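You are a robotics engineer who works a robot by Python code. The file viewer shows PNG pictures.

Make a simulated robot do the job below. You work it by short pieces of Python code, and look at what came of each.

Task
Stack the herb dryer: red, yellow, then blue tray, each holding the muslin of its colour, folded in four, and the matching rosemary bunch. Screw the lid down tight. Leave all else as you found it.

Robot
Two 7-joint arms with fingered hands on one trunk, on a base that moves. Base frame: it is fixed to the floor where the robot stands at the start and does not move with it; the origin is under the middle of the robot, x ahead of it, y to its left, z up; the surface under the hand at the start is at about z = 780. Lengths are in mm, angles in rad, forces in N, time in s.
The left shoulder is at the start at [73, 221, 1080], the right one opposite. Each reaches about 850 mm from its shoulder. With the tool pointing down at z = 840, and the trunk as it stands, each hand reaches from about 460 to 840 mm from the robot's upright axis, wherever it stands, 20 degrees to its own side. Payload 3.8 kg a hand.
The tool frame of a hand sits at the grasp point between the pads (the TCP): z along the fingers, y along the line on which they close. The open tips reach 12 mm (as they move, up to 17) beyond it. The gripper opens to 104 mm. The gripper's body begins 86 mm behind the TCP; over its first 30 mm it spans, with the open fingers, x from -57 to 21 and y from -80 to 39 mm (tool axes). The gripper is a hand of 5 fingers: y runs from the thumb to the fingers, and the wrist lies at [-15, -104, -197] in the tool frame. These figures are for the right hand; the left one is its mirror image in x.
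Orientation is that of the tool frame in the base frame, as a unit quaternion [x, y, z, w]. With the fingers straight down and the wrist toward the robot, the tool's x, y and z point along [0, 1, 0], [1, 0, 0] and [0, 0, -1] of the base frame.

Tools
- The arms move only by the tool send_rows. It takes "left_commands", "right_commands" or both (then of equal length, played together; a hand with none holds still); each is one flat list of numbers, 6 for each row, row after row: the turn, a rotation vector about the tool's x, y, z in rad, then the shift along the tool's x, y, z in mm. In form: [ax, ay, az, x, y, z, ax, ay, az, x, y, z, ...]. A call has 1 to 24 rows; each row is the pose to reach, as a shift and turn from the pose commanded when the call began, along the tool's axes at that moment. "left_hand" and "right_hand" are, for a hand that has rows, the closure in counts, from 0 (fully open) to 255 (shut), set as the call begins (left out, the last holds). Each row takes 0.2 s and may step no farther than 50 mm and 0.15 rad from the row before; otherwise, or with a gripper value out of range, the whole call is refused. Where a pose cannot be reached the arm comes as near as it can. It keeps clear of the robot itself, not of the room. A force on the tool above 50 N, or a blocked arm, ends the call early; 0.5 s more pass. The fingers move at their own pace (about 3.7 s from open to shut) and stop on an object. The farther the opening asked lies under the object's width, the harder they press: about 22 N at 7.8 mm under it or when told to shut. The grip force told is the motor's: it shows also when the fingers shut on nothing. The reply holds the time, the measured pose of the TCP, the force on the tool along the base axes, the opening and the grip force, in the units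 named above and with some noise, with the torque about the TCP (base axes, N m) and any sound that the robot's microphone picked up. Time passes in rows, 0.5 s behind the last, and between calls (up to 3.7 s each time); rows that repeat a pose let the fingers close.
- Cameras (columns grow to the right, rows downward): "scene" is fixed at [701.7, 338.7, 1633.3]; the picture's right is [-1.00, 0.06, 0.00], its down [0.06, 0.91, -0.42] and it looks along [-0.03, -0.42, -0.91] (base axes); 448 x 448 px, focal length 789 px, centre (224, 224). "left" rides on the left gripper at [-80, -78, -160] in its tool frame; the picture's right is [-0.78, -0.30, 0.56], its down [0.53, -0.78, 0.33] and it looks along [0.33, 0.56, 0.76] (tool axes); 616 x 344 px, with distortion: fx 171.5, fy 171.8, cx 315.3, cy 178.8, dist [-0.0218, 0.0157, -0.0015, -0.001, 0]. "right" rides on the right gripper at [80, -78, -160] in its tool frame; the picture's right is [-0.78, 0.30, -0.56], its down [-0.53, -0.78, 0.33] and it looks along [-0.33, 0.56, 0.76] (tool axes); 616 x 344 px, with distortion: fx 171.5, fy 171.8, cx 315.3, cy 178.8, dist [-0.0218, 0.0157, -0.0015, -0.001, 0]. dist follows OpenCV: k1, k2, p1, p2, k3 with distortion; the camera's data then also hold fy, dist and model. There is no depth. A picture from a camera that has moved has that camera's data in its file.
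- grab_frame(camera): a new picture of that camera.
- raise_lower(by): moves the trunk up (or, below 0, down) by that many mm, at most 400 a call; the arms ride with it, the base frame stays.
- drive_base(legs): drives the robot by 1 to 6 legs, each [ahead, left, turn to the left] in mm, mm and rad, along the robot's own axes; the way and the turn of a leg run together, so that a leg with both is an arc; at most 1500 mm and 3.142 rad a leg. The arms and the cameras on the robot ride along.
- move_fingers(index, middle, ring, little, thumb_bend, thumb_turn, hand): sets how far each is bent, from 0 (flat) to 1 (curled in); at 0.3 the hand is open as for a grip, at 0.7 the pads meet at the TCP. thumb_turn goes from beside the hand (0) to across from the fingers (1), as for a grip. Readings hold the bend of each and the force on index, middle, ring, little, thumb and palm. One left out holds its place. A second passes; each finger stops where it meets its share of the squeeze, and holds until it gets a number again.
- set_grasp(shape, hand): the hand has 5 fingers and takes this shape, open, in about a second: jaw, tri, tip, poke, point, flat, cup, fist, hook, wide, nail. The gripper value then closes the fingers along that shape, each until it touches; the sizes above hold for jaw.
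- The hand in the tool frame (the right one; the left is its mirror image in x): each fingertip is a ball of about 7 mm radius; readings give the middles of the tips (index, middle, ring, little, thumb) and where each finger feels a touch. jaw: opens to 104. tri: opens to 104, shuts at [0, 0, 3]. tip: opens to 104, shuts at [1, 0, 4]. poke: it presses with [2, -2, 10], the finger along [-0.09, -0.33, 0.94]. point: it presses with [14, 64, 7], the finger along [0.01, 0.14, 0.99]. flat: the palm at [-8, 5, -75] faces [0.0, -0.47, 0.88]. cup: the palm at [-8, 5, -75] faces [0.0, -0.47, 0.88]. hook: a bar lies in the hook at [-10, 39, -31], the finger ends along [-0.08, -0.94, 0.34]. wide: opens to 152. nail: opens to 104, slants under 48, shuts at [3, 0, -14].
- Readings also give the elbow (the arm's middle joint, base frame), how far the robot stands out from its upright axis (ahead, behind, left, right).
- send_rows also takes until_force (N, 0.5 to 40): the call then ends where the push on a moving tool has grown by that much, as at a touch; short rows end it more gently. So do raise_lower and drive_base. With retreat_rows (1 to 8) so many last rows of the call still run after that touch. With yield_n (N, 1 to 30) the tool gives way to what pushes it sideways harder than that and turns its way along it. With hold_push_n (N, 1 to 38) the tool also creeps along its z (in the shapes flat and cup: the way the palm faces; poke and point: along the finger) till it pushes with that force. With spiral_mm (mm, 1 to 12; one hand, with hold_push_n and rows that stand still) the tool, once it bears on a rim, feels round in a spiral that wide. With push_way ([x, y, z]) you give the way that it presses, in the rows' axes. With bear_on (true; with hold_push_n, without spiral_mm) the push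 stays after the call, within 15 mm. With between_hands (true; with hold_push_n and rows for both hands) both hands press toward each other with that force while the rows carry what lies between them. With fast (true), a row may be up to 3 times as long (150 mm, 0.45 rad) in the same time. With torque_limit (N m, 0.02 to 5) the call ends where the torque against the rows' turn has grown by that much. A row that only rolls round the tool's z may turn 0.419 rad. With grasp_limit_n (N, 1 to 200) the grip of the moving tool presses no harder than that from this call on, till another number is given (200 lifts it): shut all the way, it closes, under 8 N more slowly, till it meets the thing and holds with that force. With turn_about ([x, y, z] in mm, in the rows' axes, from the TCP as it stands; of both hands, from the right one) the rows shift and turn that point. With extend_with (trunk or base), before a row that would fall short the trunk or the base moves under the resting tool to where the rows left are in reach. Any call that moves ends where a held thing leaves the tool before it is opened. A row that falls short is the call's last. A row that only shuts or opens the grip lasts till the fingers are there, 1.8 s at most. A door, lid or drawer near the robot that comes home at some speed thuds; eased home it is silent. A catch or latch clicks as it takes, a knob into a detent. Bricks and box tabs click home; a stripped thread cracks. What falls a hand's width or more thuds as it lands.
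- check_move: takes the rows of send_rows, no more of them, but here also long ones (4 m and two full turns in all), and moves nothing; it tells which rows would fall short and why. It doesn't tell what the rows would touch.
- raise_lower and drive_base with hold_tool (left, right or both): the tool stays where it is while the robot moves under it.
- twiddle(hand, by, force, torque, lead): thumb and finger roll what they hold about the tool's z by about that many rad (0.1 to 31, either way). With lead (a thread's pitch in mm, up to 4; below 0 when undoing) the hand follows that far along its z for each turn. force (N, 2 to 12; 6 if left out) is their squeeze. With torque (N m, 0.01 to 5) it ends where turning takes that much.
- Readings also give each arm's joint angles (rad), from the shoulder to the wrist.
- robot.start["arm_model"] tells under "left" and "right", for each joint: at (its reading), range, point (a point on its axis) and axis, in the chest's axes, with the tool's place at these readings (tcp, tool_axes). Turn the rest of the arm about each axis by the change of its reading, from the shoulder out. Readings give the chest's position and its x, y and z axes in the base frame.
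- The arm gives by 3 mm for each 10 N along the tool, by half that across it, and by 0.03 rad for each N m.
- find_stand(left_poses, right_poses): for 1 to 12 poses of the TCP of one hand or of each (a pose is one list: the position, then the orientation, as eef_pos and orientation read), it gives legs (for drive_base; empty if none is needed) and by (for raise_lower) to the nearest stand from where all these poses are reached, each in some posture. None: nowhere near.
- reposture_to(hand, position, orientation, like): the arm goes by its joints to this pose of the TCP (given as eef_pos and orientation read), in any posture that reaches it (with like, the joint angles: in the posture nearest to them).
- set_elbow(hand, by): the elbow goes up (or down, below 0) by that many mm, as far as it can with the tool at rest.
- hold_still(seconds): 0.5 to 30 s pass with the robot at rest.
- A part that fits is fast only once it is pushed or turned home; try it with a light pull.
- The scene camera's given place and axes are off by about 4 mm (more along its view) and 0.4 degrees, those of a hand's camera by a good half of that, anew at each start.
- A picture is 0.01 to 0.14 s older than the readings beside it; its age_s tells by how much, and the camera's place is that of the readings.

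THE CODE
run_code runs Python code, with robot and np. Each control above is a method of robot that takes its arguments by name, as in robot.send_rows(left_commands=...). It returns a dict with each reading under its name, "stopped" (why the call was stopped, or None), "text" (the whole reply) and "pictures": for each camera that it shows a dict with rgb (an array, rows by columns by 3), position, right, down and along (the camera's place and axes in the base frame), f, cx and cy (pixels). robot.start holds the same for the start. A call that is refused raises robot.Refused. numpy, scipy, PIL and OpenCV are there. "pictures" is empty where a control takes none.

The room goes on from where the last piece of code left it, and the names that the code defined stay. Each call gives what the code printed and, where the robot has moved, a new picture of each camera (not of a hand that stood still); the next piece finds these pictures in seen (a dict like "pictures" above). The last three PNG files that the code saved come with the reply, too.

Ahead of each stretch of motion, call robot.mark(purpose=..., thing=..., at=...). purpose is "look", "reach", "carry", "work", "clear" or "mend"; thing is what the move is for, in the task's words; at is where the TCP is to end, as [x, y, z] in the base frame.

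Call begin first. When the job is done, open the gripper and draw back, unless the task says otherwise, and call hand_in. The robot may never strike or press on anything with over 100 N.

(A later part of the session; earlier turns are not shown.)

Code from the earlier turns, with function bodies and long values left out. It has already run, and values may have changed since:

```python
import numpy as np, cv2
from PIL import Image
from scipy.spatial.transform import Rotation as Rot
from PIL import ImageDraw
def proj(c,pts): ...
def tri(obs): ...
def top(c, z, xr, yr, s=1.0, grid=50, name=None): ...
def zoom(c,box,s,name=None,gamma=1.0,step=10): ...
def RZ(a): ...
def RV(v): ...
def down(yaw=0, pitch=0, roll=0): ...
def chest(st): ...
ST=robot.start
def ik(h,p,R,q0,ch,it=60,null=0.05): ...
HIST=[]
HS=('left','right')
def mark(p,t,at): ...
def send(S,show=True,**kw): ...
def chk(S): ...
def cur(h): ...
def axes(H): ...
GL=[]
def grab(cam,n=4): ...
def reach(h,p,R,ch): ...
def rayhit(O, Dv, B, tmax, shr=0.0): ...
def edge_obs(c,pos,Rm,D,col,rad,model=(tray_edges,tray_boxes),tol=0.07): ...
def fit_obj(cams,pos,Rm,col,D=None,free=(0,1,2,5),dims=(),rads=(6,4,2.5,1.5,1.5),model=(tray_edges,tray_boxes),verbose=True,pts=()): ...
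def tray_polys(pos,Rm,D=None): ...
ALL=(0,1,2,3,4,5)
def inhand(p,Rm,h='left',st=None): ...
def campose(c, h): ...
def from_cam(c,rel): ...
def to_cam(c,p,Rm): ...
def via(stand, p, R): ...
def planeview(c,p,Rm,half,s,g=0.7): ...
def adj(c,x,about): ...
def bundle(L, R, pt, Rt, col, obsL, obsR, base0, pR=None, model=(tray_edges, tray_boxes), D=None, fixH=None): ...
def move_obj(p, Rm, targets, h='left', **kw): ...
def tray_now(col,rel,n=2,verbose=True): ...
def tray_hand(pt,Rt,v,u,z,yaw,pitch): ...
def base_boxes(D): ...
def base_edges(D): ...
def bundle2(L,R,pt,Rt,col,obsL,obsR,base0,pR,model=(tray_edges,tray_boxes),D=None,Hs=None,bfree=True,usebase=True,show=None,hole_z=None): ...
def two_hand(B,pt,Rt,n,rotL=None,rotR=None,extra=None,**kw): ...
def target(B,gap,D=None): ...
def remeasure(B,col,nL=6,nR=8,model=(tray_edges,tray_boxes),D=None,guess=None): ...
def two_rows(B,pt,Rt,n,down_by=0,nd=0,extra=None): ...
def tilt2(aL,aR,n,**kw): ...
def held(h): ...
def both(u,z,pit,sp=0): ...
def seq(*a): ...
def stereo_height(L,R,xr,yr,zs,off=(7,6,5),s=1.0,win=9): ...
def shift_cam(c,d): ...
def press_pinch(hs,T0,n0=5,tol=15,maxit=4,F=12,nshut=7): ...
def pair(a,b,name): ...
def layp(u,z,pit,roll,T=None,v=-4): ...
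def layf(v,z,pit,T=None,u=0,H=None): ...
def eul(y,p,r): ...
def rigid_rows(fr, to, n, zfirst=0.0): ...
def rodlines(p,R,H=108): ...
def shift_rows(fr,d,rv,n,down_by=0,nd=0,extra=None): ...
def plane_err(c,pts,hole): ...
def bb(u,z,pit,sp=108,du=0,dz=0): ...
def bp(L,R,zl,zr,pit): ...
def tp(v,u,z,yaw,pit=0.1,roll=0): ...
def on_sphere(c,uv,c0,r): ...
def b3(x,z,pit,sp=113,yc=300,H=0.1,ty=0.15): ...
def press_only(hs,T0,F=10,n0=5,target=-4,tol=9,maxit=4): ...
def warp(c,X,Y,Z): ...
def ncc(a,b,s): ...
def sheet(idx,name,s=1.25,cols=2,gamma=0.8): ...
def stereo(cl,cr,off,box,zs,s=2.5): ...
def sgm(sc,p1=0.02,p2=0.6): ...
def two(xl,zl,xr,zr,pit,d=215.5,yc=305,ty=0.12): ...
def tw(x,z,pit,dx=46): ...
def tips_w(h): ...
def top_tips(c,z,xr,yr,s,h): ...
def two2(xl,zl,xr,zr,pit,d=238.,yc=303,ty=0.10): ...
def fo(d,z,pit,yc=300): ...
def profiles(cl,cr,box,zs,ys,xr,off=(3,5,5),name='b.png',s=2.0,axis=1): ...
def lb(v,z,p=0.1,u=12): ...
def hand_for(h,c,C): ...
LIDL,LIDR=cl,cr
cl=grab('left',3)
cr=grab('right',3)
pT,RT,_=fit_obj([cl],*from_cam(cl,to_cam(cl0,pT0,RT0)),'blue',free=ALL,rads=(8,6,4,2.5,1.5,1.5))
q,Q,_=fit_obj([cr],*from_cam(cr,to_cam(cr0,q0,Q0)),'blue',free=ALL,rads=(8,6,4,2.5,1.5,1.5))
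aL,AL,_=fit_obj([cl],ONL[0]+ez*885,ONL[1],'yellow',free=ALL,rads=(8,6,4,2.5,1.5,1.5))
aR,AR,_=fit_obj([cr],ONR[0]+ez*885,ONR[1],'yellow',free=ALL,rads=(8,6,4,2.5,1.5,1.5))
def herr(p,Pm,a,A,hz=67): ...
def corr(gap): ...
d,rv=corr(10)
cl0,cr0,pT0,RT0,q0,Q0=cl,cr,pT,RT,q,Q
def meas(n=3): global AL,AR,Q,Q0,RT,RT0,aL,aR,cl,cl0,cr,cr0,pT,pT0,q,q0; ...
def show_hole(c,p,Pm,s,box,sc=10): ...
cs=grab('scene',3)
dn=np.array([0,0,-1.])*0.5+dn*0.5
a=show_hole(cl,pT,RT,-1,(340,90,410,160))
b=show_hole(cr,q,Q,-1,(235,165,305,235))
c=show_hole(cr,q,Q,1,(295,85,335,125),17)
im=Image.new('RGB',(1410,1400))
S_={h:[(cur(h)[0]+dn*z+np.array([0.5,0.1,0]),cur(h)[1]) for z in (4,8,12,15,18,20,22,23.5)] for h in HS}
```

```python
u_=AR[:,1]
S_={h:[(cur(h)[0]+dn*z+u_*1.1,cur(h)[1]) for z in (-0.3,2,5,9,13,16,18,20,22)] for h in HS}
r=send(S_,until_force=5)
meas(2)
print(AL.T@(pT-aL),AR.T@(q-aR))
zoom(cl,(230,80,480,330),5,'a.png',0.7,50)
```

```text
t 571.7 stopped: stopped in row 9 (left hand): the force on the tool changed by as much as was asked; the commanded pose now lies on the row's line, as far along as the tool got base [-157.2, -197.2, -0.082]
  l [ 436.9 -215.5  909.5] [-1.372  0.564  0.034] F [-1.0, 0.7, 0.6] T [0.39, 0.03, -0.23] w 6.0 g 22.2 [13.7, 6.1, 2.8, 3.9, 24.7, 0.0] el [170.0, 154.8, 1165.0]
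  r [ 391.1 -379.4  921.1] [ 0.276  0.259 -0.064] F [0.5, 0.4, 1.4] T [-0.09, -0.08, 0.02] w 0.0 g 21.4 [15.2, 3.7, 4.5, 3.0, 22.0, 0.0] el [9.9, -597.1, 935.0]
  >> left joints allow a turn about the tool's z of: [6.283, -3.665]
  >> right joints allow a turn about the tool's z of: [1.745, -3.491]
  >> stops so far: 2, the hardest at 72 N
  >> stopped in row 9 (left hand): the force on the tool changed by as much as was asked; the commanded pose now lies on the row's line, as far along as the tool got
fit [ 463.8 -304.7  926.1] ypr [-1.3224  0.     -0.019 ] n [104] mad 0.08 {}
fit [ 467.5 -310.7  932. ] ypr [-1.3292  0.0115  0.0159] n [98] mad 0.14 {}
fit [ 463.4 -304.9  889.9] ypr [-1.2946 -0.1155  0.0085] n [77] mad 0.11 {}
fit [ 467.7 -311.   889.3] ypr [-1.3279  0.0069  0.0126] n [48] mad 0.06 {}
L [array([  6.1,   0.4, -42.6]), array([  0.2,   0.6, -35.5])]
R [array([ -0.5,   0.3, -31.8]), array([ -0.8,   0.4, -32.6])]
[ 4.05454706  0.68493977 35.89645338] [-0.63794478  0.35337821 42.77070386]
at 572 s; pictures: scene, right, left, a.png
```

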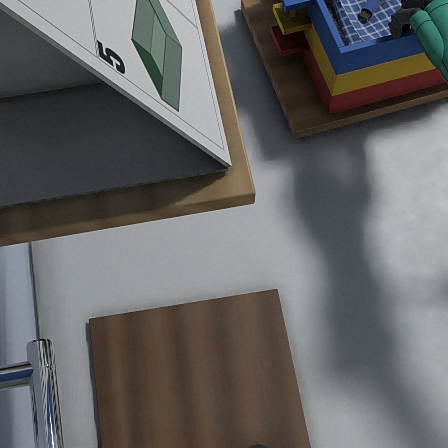

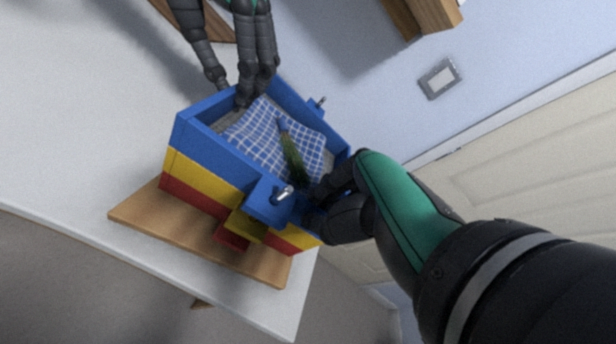

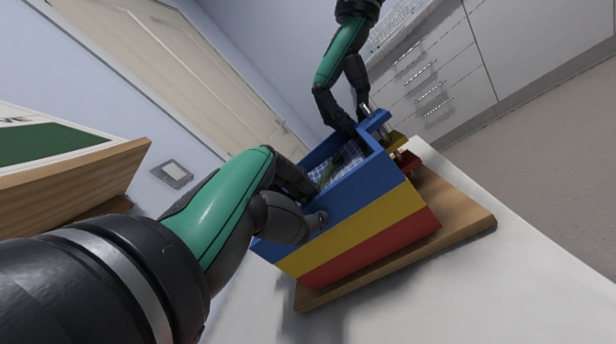

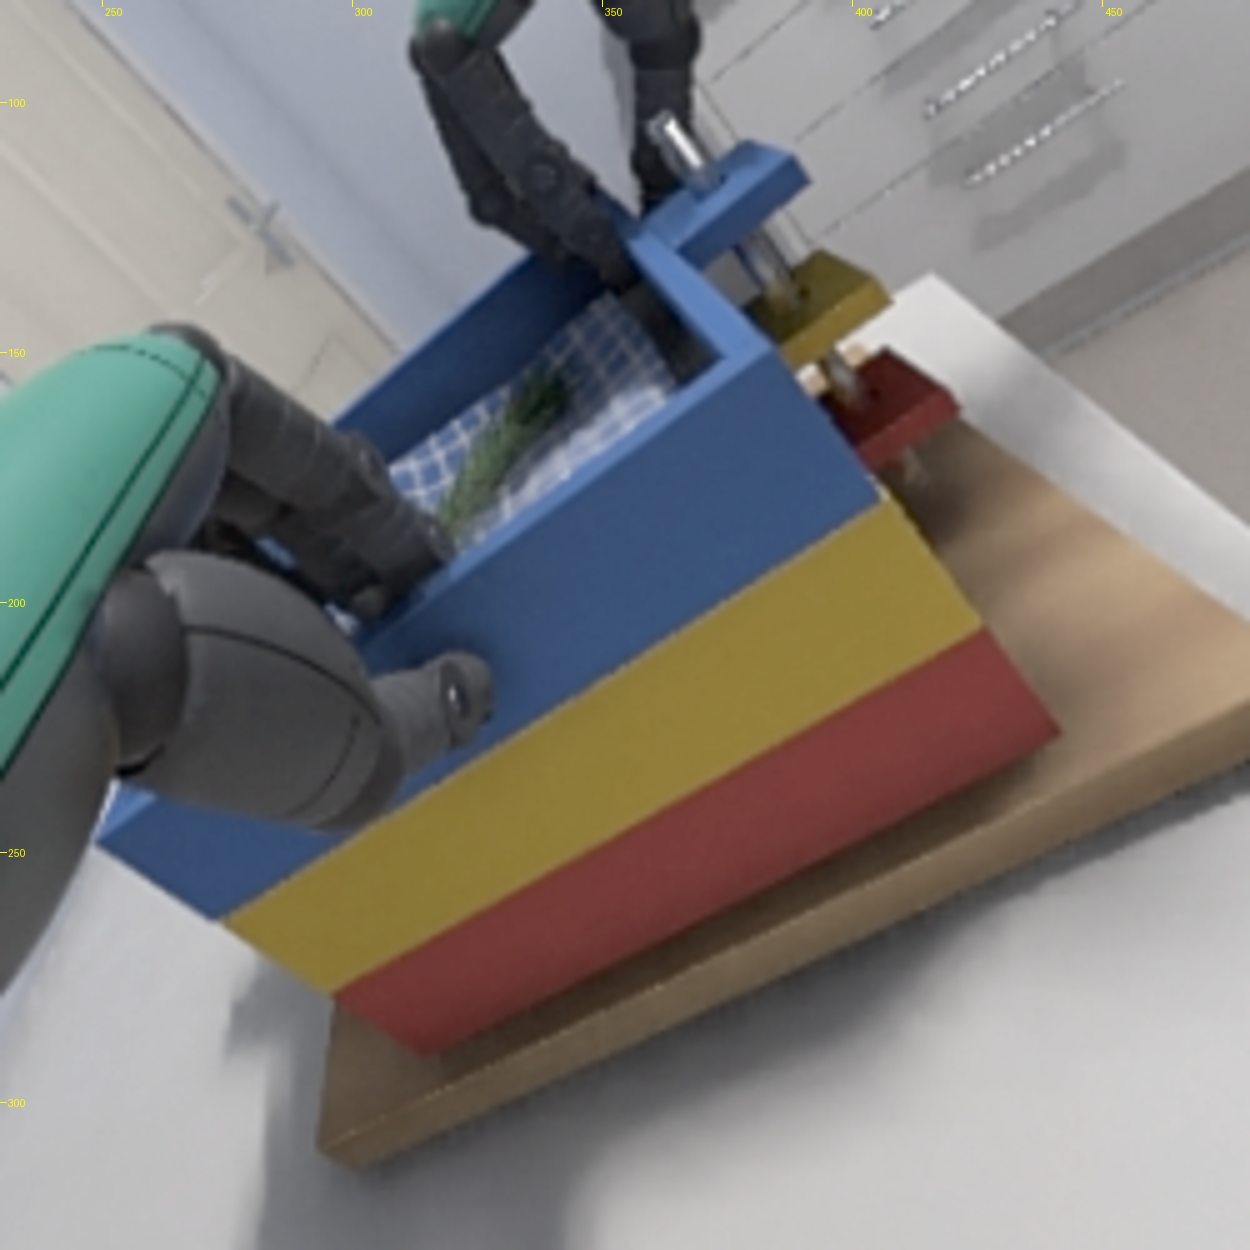

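```python
aL,AL=pT-RT@np.array([0,0,40.6]),RT
BL,BLR,BR,BRR=pT.copy(),RT.copy(),q.copy(),Q.copy()
def side(c,p0,d,zr,sr,s=3,gamma=0.55):
    # vertical plane through p0 along horizontal unit d
    S1,Z=np.meshgrid(np.arange(sr[0],sr[1],1/s),np.arange(zr[1],zr[0],-1/s))
    Pw=np.stack([p0[0]+d[0]*S1,p0[1]+d[1]*S1,Z],-1); uv=np.nan_to_num(proj(c,Pw),nan=-1e4).clip(-1e4,1e4).astype(np.float32)
    im=cv2.remap(np.asarray(c['rgb']).astype(np.float32),uv[...,0],uv[...,1],cv2.INTER_CUBIC).clip(0,255)
    im=Image.fromarray(((im/255)**gamma*255).astype(np.uint8)); dr=ImageDraw.Draw(im,'RGBA')
    for z in range(int(np.ceil(zr[0]/10)*10),zr[1],10): dr.line([(0,(zr[1]-z)*s),(12,(zr[1]-z)*s)],fill=(255,255,0,255)); dr.text((14,(zr[1]-z)*s-5),str(z),fill=(255,255,0))
    for t in range(int(np.ceil(sr[0]/50)*50),sr[1],50): dr.text(((t-sr[0])*s,0),str(t),fill=(255,255,0))
    return im
dd=np.array([np.sin(0.105),-np.cos(0.105)]); p0=np.array([586.,400])
idx=[76,77,188,189,201,202,211,212]
idx+= [i for i,c in enumerate(GL) if c['t'] in (550.5,) and c['cam']=='left']
ims=[]
for i in idx:
    c=GL[i]; o=np.array([6,4]) if c['cam']=='right' else 0
    x=side(c,p0+o,dd,(770,830),(-180,180),4); ImageDraw.Draw(x).text((1200,5),f"{i} {c['cam']} {np.round(c['position'])}",fill=(255,0,0)); ims.append(x)
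for k,nm in ((0,'a.png'),(5,'b.png')):
    sub=ims[k:k+5]; im=Image.new('RGB',(1440,240*len(sub)))
    for j,x in enumerate(sub): im.paste(x,(0,240*j))
    im.save(nm)
a=top(LIDL,813,(560,820),(230,580),2,50); b=top(LIDR,820,(560,820),(230,580),2,50)
im=Image.new('RGB',(a.width*2+10,a.height)); im.paste(a,(0,0)); im.paste(b,(a.width+10,0)); im.save('c.png')
print([l for l in ST['text'].split('\n') if 'stands' in l])
```

```text
['stands out: [660.0, 380.0, 450.0, 460.0]']
at 572 s; pictures: a.png, b.png, c.png
```

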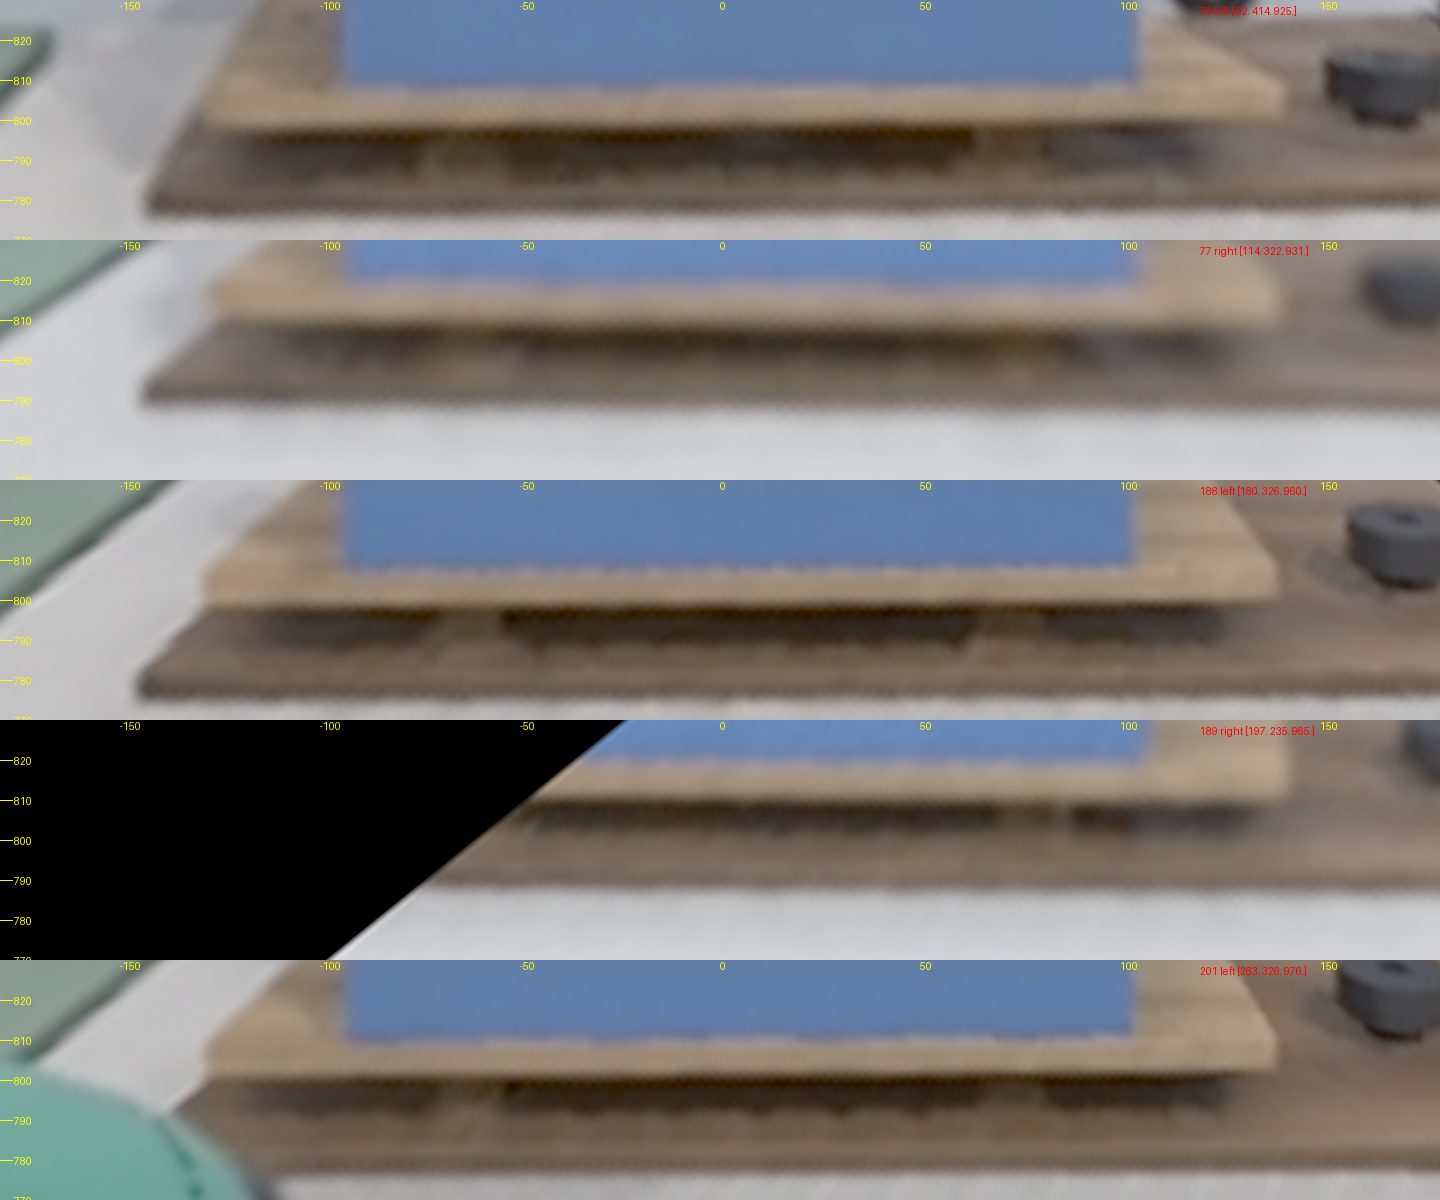

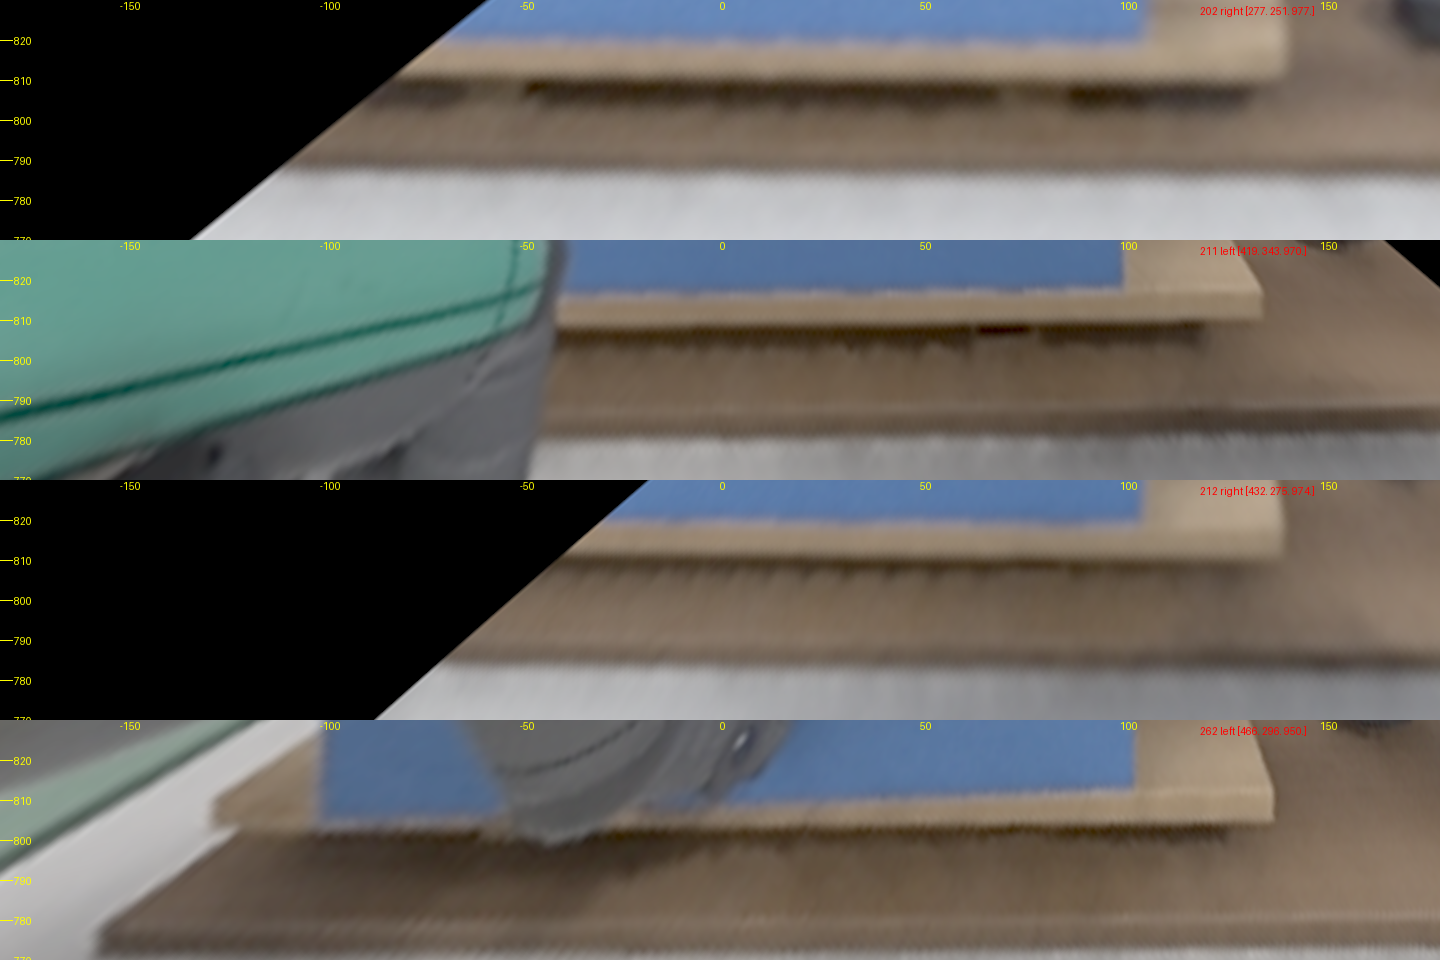

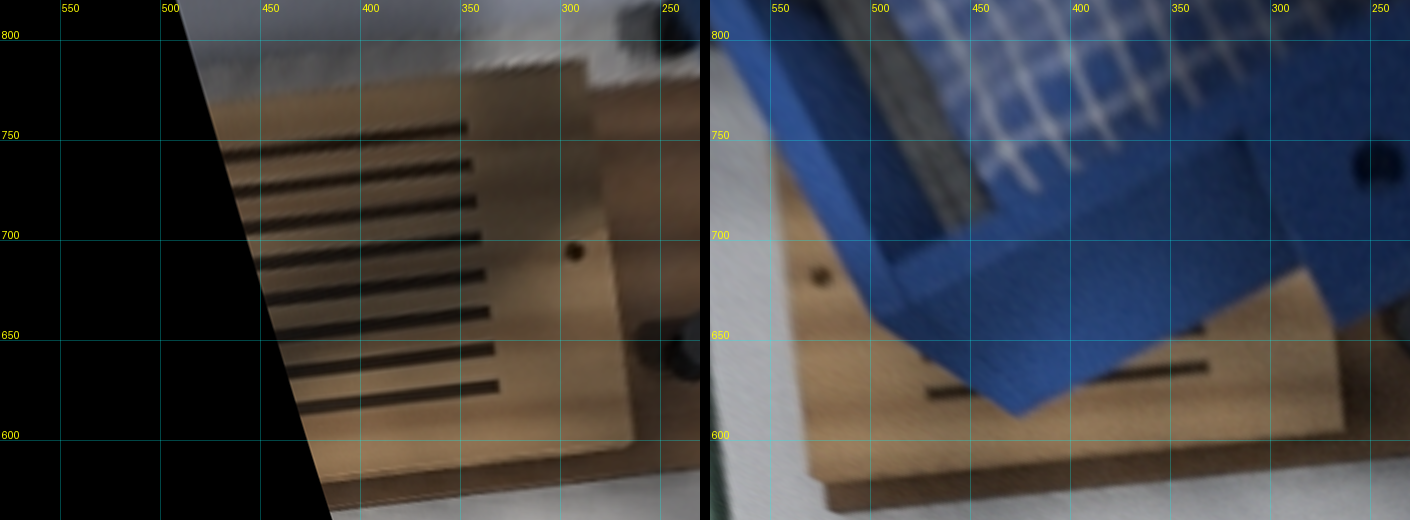

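```python
sheet([148,149,156,163,76,77],'a.png')
for i in (148,149,156,163,76,77): print(i,GL[i]['st']['robot x, y, heading'],GL[i]['st'].get('stands out'),np.round(GL[i]['position']))
so=[(r_['clock'],r_.get('stands out'),r_.get('robot x, y, heading')) for r_ in HIST if r_.get('stands out')]
print(np.min([s[1] for s in so],0))
print(sorted(set((round(s[2][0],-1),round(s[2][1],-1),round(s[2][2],2)) for s in so)))
for h in HS: print(h,[j['range'] for j in robot.start['arm_model'][h]['joints']] if 'joints' in robot.start['arm_model'][h] else robot.start['arm_model'][h])
```

```text
148 [-112.7, 35.9, 0.087] [490.0, 390.0, 570.0, 430.0] [ 191.  218. 1210.]
149 [-112.7, 35.9, 0.087] [490.0, 390.0, 570.0, 430.0] [ 213.   66. 1198.]
156 [-112.7, 35.9, 0.087] [620.0, 390.0, 420.0, 500.0] [ 335.  235. 1009.]
163 [-112.7, 35.8, 0.087] [620.0, 390.0, 430.0, 480.0] [329. 235. 992.]
76 [-160.9, 340.2, 0.094] [450.0, 380.0, 510.0, 490.0] [ 92. 414. 925.]
77 [-160.9, 340.2, 0.094] [450.0, 380.0, 510.0, 490.0] [114. 322. 931.]
[430. 320. 310. 330.]
[(-190.0, 320.0, 0.1), (-170.0, -190.0, -0.08), (-160.0, -200.0, -0.08), (-160.0, -200.0, -0.07), (-160.0, 340.0, 0.09), (-110.0, 40.0, 0.09), (-100.0, 20.0, 0.11), (0.0, 0.0, -0.0), (10.0, 270.0, 0.14), (20.0, 260.0, 0.13), (20.0, 260.0, 0.15), (20.0, 260.0, 0.16), (20.0, 270.0, -0.26), (70.0, -190.0, 0.2)]
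left {'at': [0.74281, 1.017, -0.03002, 2.06787, 1.01264, -1.69332, 0.42918], 'range': [[-1.15192, 2.96706], [-0.40143, 2.56563], [-2.56563, 2.56563], [0.03491, 2.51327], [-2.86234, 2.86234], [-2.00713, 2.00713], [-3.00197, 3.00197]], 'point': [[39.6, 152.0, 0.2], [39.6, 221.1, 0.2], [70.8, 295.6, -33.7], [165.8, 469.0, -93.4], [237.4, 446.8, -14.2], [347.2, 353.3, 155.9], [389.0, 353.2, 120.0]], 'axis': [[0.0, -1.0, 0.0], [0.7364, 0.0, 0.6765], [-0.3558, -0.8506, 0.3872], [0.5531, -0.5256, -0.6464], [-0.4926, 0.4195, -0.7625], [-0.277, -0.9062, -0.3196], [-0.7587, 0.0022, 0.6515]], 'slides': [False, False, False, False, False, False, False], 'tcp': [491.3, 338.1, -14.5], 'tool_axes': [[0.0065, 1.0, 0.0043], [0.9768, -0.0073, 0.2138], [0.2139, 0.0028, -0.9769]]}
right {'at': [1.40377, 0.83723, -0.87668, 2.0724, 0.93811, -1.69559, 0.9526], 'range': [[-1.15192, 2.96706], [-0.40143, 2.56563], [-2.56563, 2.56563], [0.03491, 2.51327], [-2.86234, 2.86234], [-2.00713, 2.00713], [-3.00197, 3.00197]], 'point': [[39.6, -152.1, 0.2], [39.6, -221.1, 0.2], [97.5, -286.2, -9.5], [252.2, -422.8, -16.4], [307.1, -350.0, 43.3], [367.2, -169.7, 160.0], [409.4, -169.4, 124.8]], 'axis': [[0.0, -1.0, 0.0], [-0.1659, 0.0, -0.9861], [0.6602, -0.7428, -0.1111], [-0.341, -0.4283, 0.8368], [0.2693, 0.8084, 0.5235], [0.5247, -0.5789, 0.6241], [0.7678, 0.0052, -0.6407]], 'slides': [False, False, False, False, False, False, False], 'tcp': [513.7, -153.5, -8.2], 'tool_axes': [[-0.0045, 1.0, 0.0027], [0.9737, 0.0038, 0.2277], [0.2276, 0.0037, -0.9737]]}
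at 572 s; pictures: a.png
```

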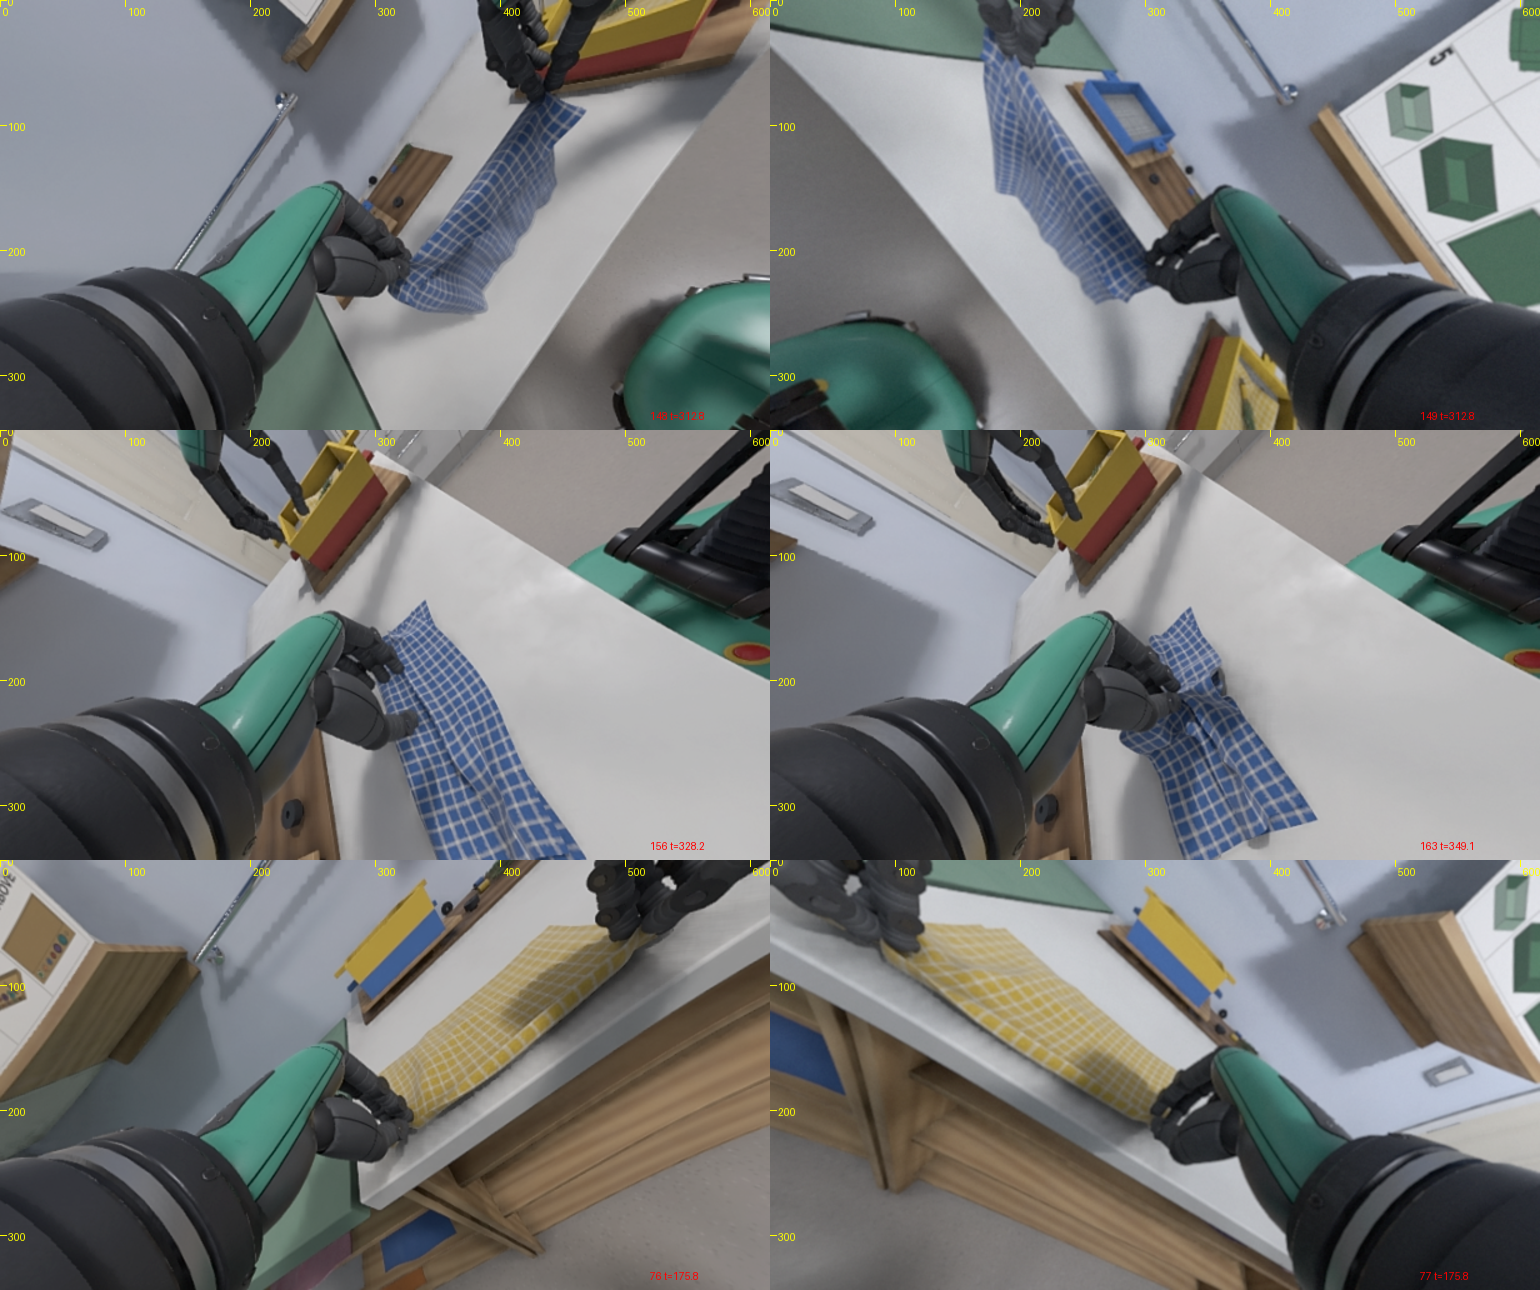

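```python
a=top(GL[148],100,(-450,400),(-400,450),0.8,100); b=top(GL[149],100,(-450,400),(-400,450),0.8,100)
c=top(GL[76],0,(0,850),(-100,750),0.8,100); d=top(GL[77],0,(0,850),(-100,750),0.8,100)
im=Image.new('RGB',(1370,1370)); im.paste(a,(0,0)); im.paste(b,(690,0)); im.paste(c,(0,690)); im.paste(d,(690,690)); im.save('a.png')
print(tri([(GL[148],(520,222)),(GL[149],(75,252))]))
a=top(GL[186],800,(100,900),(450,1100),0.9,50); b=top(GL[187],805,(100,900),(450,1100),0.9,50)
im=Image.new('RGB',(a.width*2+10,a.height)); im.paste(a,(0,0)); im.paste(b,(a.width+10,0)); im.save('b.png')
```

```text
(array([179.4, 130.2, 949.4]), array([8.7, 8.7]))
at 572 s; pictures: a.png, b.png
```

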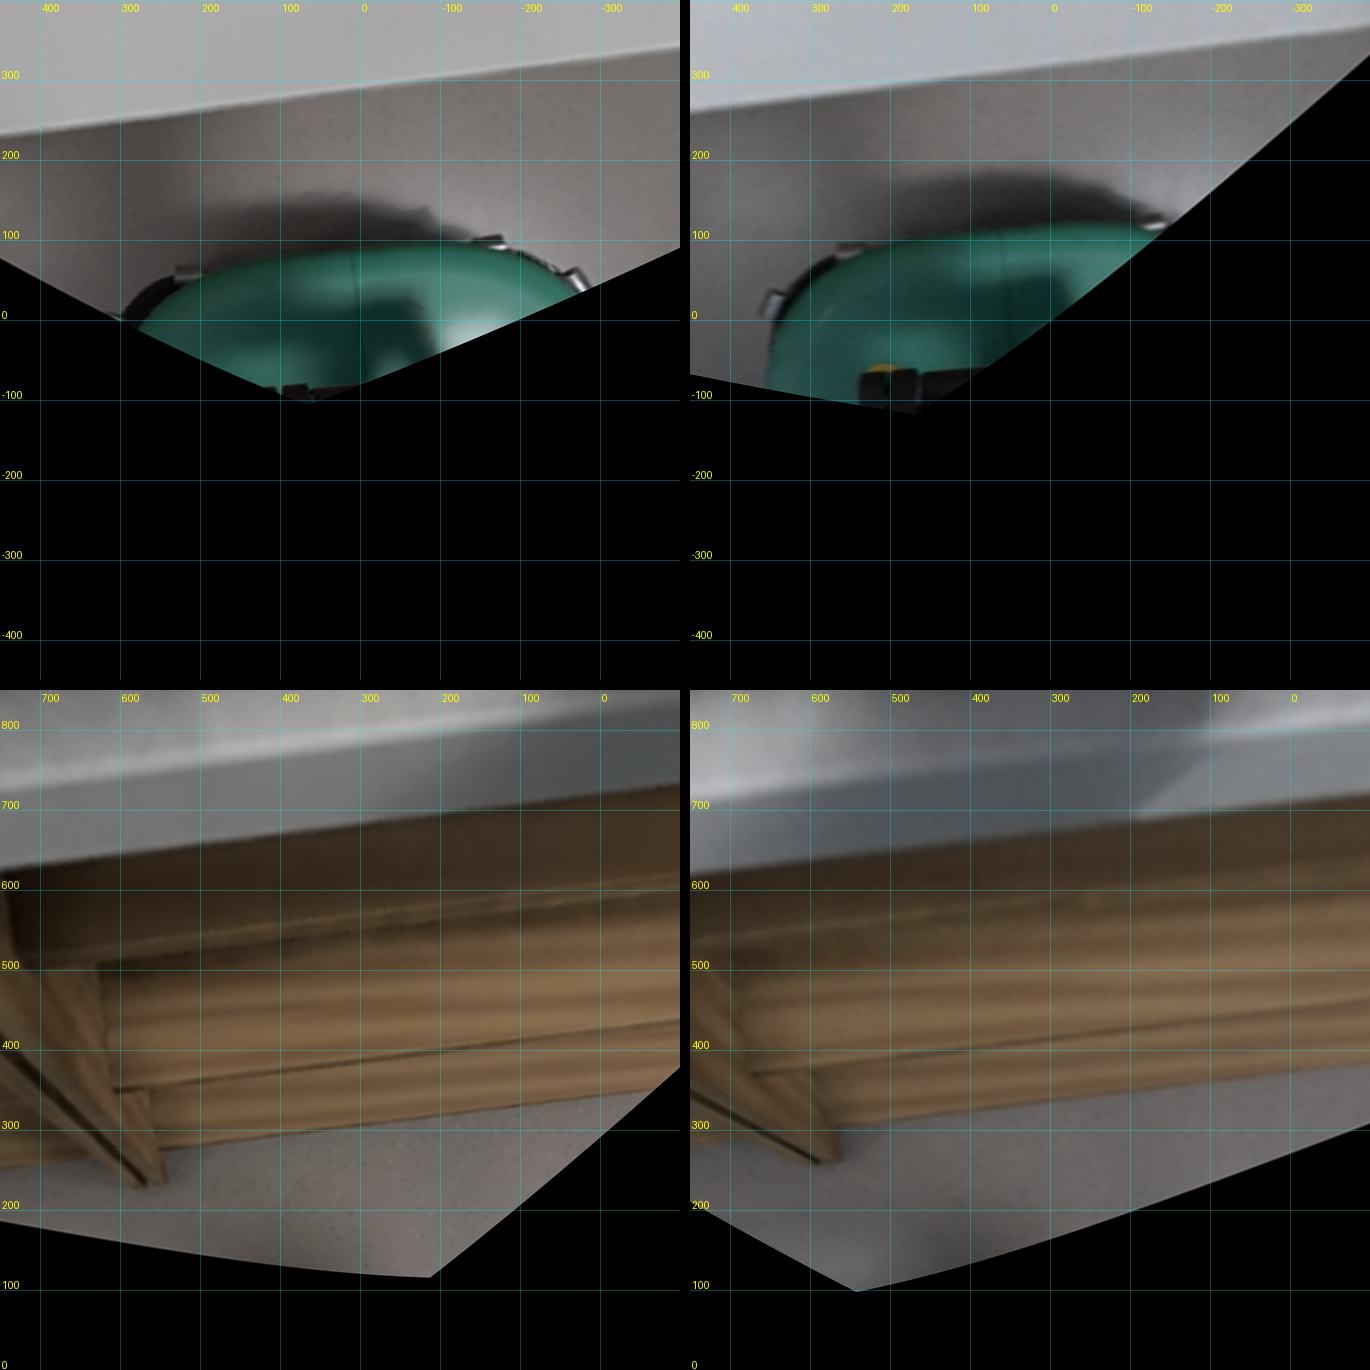

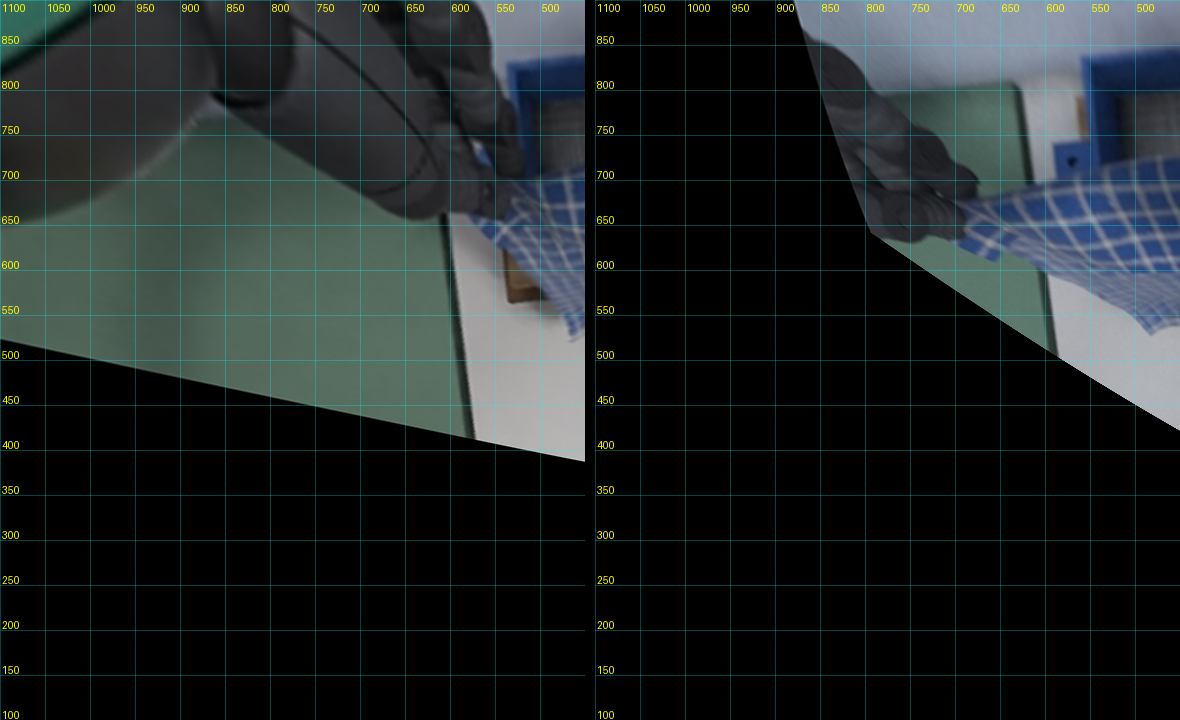

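```python
def corner_pose(h,c,Hh,z,d=17.5,dy=0.0,pit=0.0,rol=0.0):
    a,b=axes(Hh); s=1 if h=='left' else -1
    p=np.array([c[0],c[1],z],float)+s*(-a*(98-d)+b*(134-d))
    return p,down(Hh+np.pi/4+dy,pit,rol)
def chest_at2(x,y,hd,up):
    pit=np.interp(up,[-100,0,100,200,291],[0.34,0.2225,0.0977,0.0,0.0]); dx=np.interp(up,[-100,0,100,200,291],[66,33.6,-2,-30,-30])
    return np.array([x,y,0])+RZ(hd)@np.array([dx,0,1088.1+up*1.055]),RZ(hd)@RV([0,pit,0])
print(chest()[0], chest_at2(*ST['robot x, y, heading'],40)[0])
qs={'left':[1.1,0.6,-0.7,1.5,1.0,-1.1,0.0],'right':[0.95,0.43,-0.51,1.35,1.2,-1.15,-0.6]}
for up in (40,-20):
  for st in ((21,257,0.15),(10,300,0.3),(5,310,0.4),(-5,330,0.45)):
    ch=chest_at2(*st,up); out=[]
    for h in HS:
        p,Rm=corner_pose(h,(684+(7 if h=='right' else 0),407),0.105,810+(8 if h=='right' else 0))
        qq,err,m,pts=ik(h,p,Rm,qs[h],ch,it=120); out.append((reach(h,p,Rm,ch),round(err,1),round(m,2),qq.round(2).tolist()))
    print(up,st,out)
for up in (40,-20):
  for st in ((-160,-195,-0.08),(-120,-200,-0.2),(-100,-150,-0.35),(-130,-100,-0.45)):
    ch=chest_at2(*st,up); out=[]
    for h in HS:
        p,Rm=corner_pose(h,(465,-308),-1.324,975)
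        qq,err,m,pts=ik(h,p,Rm,qs[h],ch,it=120); out.append((reach(h,p,Rm,ch),round(err,1),round(m,2),qq.round(2).tolist()))
    print(up,st,out)
```

```text
Traceback (most recent call last):
  File "code219", line 8, in <module>
    print(chest()[0], chest_at2(*ST['robot x, y, heading'],40)[0])
          ~~~~~^^
TypeError: chest() missing 1 required positional argument: 'st'
at 572 s; pictures: none, as the robot has not moved
```

```python
print(chest(ST)[0], chest_at2(*ST['robot x, y, heading'],40)[0])
qs={'left':[1.1,0.6,-0.7,1.5,1.0,-1.1,0.0],'right':[0.95,0.43,-0.51,1.35,1.2,-1.15,-0.6]}
for up in (40,-20):
  for st in ((21,257,0.15),(10,300,0.3),(5,310,0.4),(-5,330,0.45)):
    ch=chest_at2(*st,up); out=[]
    for h in HS:
        p,Rm=corner_pose(h,(684+(7 if h=='right' else 0),407),0.105,810+(8 if h=='right' else 0))
        qq,err,m,pts=ik(h,p,Rm,qs[h],ch,it=120); out.append((reach(h,p,Rm,ch),round(float(err),1),round(float(m),2),qq.round(2).tolist()))
    print(up,st,out)
for up in (40,-20):
  for st in ((-160,-195,-0.08),(-120,-200,-0.2),(-100,-150,-0.35),(-130,-100,-0.45)):
    ch=chest_at2(*st,up); out=[]
    for h in HS:
        p,Rm=corner_pose(h,(465,-308),-1.324,975)
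        qq,err,m,pts=ik(h,p,Rm,qs[h],ch,it=120); out.append((reach(h,p,Rm,ch),round(float(err),1),round(float(m),2),qq.round(2).tolist()))
    print(up,st,out)
ws=[(r_['left_grip_width'],r_['left_fingertips']) for r_ in HIST if r_.get('left_grip_width',0)>40]+[(r_['right_grip_width'],r_['right_fingertips']) for r_ in HIST if r_.get('right_grip_width',0)>40]
print(sorted({round(w):t for w,t in ws}.items()))
```

```text
[-145.3 -195.3 1133. ] [-137.90505186 -198.78574152 1130.3       ]
40 (21, 257, 0.15) [(485, 0.0, 0.33, [1.18, 0.54, -1.14, 1.55, 0.44, -1.68, 1.56]), (648, 35.3, 0.32, [1.44, 0.02, -0.85, 0.35, 1.16, -0.95, -0.63])]
40 (10, 300, 0.3) [(534, 0.0, 0.33, [1.12, 0.11, -1.01, 1.27, 0.18, -1.68, 1.39]), (617, 0.0, 0.44, [1.35, 0.27, -0.57, 0.47, 1.02, -1.05, -0.69])]
40 (5, 310, 0.4) [(562, 0.0, 0.38, [1.27, -0.02, -1.21, 1.08, 0.34, -1.58, 1.46]), (600, 0.0, 0.7, [1.2, 0.47, -0.51, 0.74, 1.02, -1.11, -0.6])]
40 (-5, 330, 0.45) [(586, 0.0, 0.24, [1.44, -0.16, -1.48, 0.89, 0.61, -1.46, 1.56]), (598, 0.0, 0.73, [1.17, 0.57, -0.46, 0.76, 1.06, -1.13, -0.64])]
-20 (21, 257, 0.15) [(454, 0.0, 0.38, [1.75, 0.66, -1.63, 1.7, 0.87, -1.63, 1.8]), (620, 0.1, 0.36, [1.58, 0.02, -0.65, 0.39, 0.98, -1.1, -0.59])]
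-20 (10, 300, 0.3) [(506, 0.0, 0.37, [1.71, 0.29, -1.58, 1.44, 0.84, -1.63, 1.74]), (589, 0.0, 0.77, [1.36, 0.4, -0.56, 0.86, 0.99, -1.23, -0.48])]
-20 (5, 310, 0.4) [(535, 0.0, 0.36, [1.63, 0.08, -1.47, 1.27, 0.73, -1.64, 1.63]), (572, 0.0, 0.74, [1.25, 0.57, -0.48, 1.01, 1.02, -1.27, -0.45])]
-20 (-5, 330, 0.45) [(560, 0.0, 0.32, [1.64, -0.09, -1.48, 1.1, 0.72, -1.6, 1.6]), (571, 0.0, 0.73, [1.21, 0.67, -0.43, 1.02, 1.06, -1.28, -0.49])]
40 (-160, -195, -0.08) [(584, 0.0, 0.57, [1.51, 0.17, -0.84, 0.9, 0.88, -1.28, 0.07]), (400, 0.0, 0.39, [1.85, 0.85, -1.55, 1.94, 1.03, -1.61, 1.52])]
40 (-120, -200, -0.2) [(517, 0.0, 0.59, [1.34, 0.48, -0.77, 1.38, 0.87, -1.42, 0.26]), (388, 0.0, 0.4, [1.89, 0.73, -1.59, 1.99, 1.06, -1.61, 1.57])]
40 (-100, -150, -0.35) [(481, 0.0, 0.52, [1.25, 0.61, -0.73, 1.57, 0.84, -1.49, 0.42]), (399, 0.0, 0.4, [1.74, 0.68, -1.43, 1.95, 0.98, -1.61, 1.4])]
40 (-130, -100, -0.45) [(506, 0.0, 0.54, [1.29, 0.6, -0.73, 1.44, 0.8, -1.46, 0.42]), (454, 0.0, 0.4, [1.53, 0.52, -1.18, 1.71, 0.82, -1.61, 1.11])]
-20 (-160, -195, -0.08) [(574, 0.0, 0.58, [1.66, 0.19, -0.8, 0.99, 0.9, -1.42, 0.11]), (394, 0.0, 0.4, [2.25, 0.85, -1.72, 1.97, 1.26, -1.61, 1.53])]
-20 (-120, -200, -0.2) [(508, 0.0, 0.44, [1.5, 0.47, -0.73, 1.43, 0.91, -1.56, 0.28]), (384, 0.0, 0.4, [2.25, 0.74, -1.69, 2.01, 1.29, -1.61, 1.58])]
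-20 (-100, -150, -0.35) [(472, 0.0, 0.4, [1.46, 0.64, -0.73, 1.62, 0.93, -1.61, 0.46]), (394, 0.0, 0.4, [2.1, 0.7, -1.53, 1.97, 1.21, -1.61, 1.43])]
-20 (-130, -100, -0.45) [(497, 0.0, 0.4, [1.47, 0.6, -0.69, 1.49, 0.84, -1.61, 0.43]), (447, 0.0, 0.4, [1.9, 0.57, -1.34, 1.74, 1.07, -1.61, 1.19])]
[(104, [[6.3, 57.9, 3.2], [-11.0, 59.0, 3.6], [-28.5, 58.9, 0.2], [-43.1, 56.7, -18.8], [0.4, -59.6, 1.6]])]
at 572 s; pictures: none, as the robot has not moved
```

```python
views=[]
for i,c in enumerate(GL):
    if c['cam']=='scene' or not c['t'] or c['t']<522: continue
    P_=np.array([840.,215,797])+([7,2,6] if c['cam']=='right' else 0); uv=proj(c,P_); dist=np.linalg.norm(P_-c['position'])
    if np.isfinite(uv).all() and 15<uv[0]<600 and 15<uv[1]<330 and dist<420: views.append((i,uv,dist))
print([(i,GL[i]['cam'][0],GL[i]['t'],int(d)) for i,uv,d in views])
im=Image.new('RGB',(1440,1440))
for k,(i,uv,dist) in enumerate(views[:25]):
    r_=int(32*171/dist*1.3)+1; box=(int(uv[0])-r_,int(uv[1])-r_,int(uv[0])+r_,int(uv[1])+r_)
    x=zoom(GL[i],box,288/(2*r_),None,0.45,10); ImageDraw.Draw(x).text((150,270),f"{i} {GL[i]['cam'][0]} {GL[i]['t']}",fill=(255,0,0)); im.paste(x,((k%5)*288,(k//5)*288))
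im.save('a.png')
```

```text
[(251, 'r', 522.1, 364), (252, 'l', 527.3, 314), (253, 'r', 527.3, 252), (255, 'r', 532.2, 220), (257, 'r', 537.4, 250), (262, 'l', 550.5, 412), (265, 'r', 555.5, 355), (267, 'r', 557.4, 359)]
at 572 s; pictures: a.png
```

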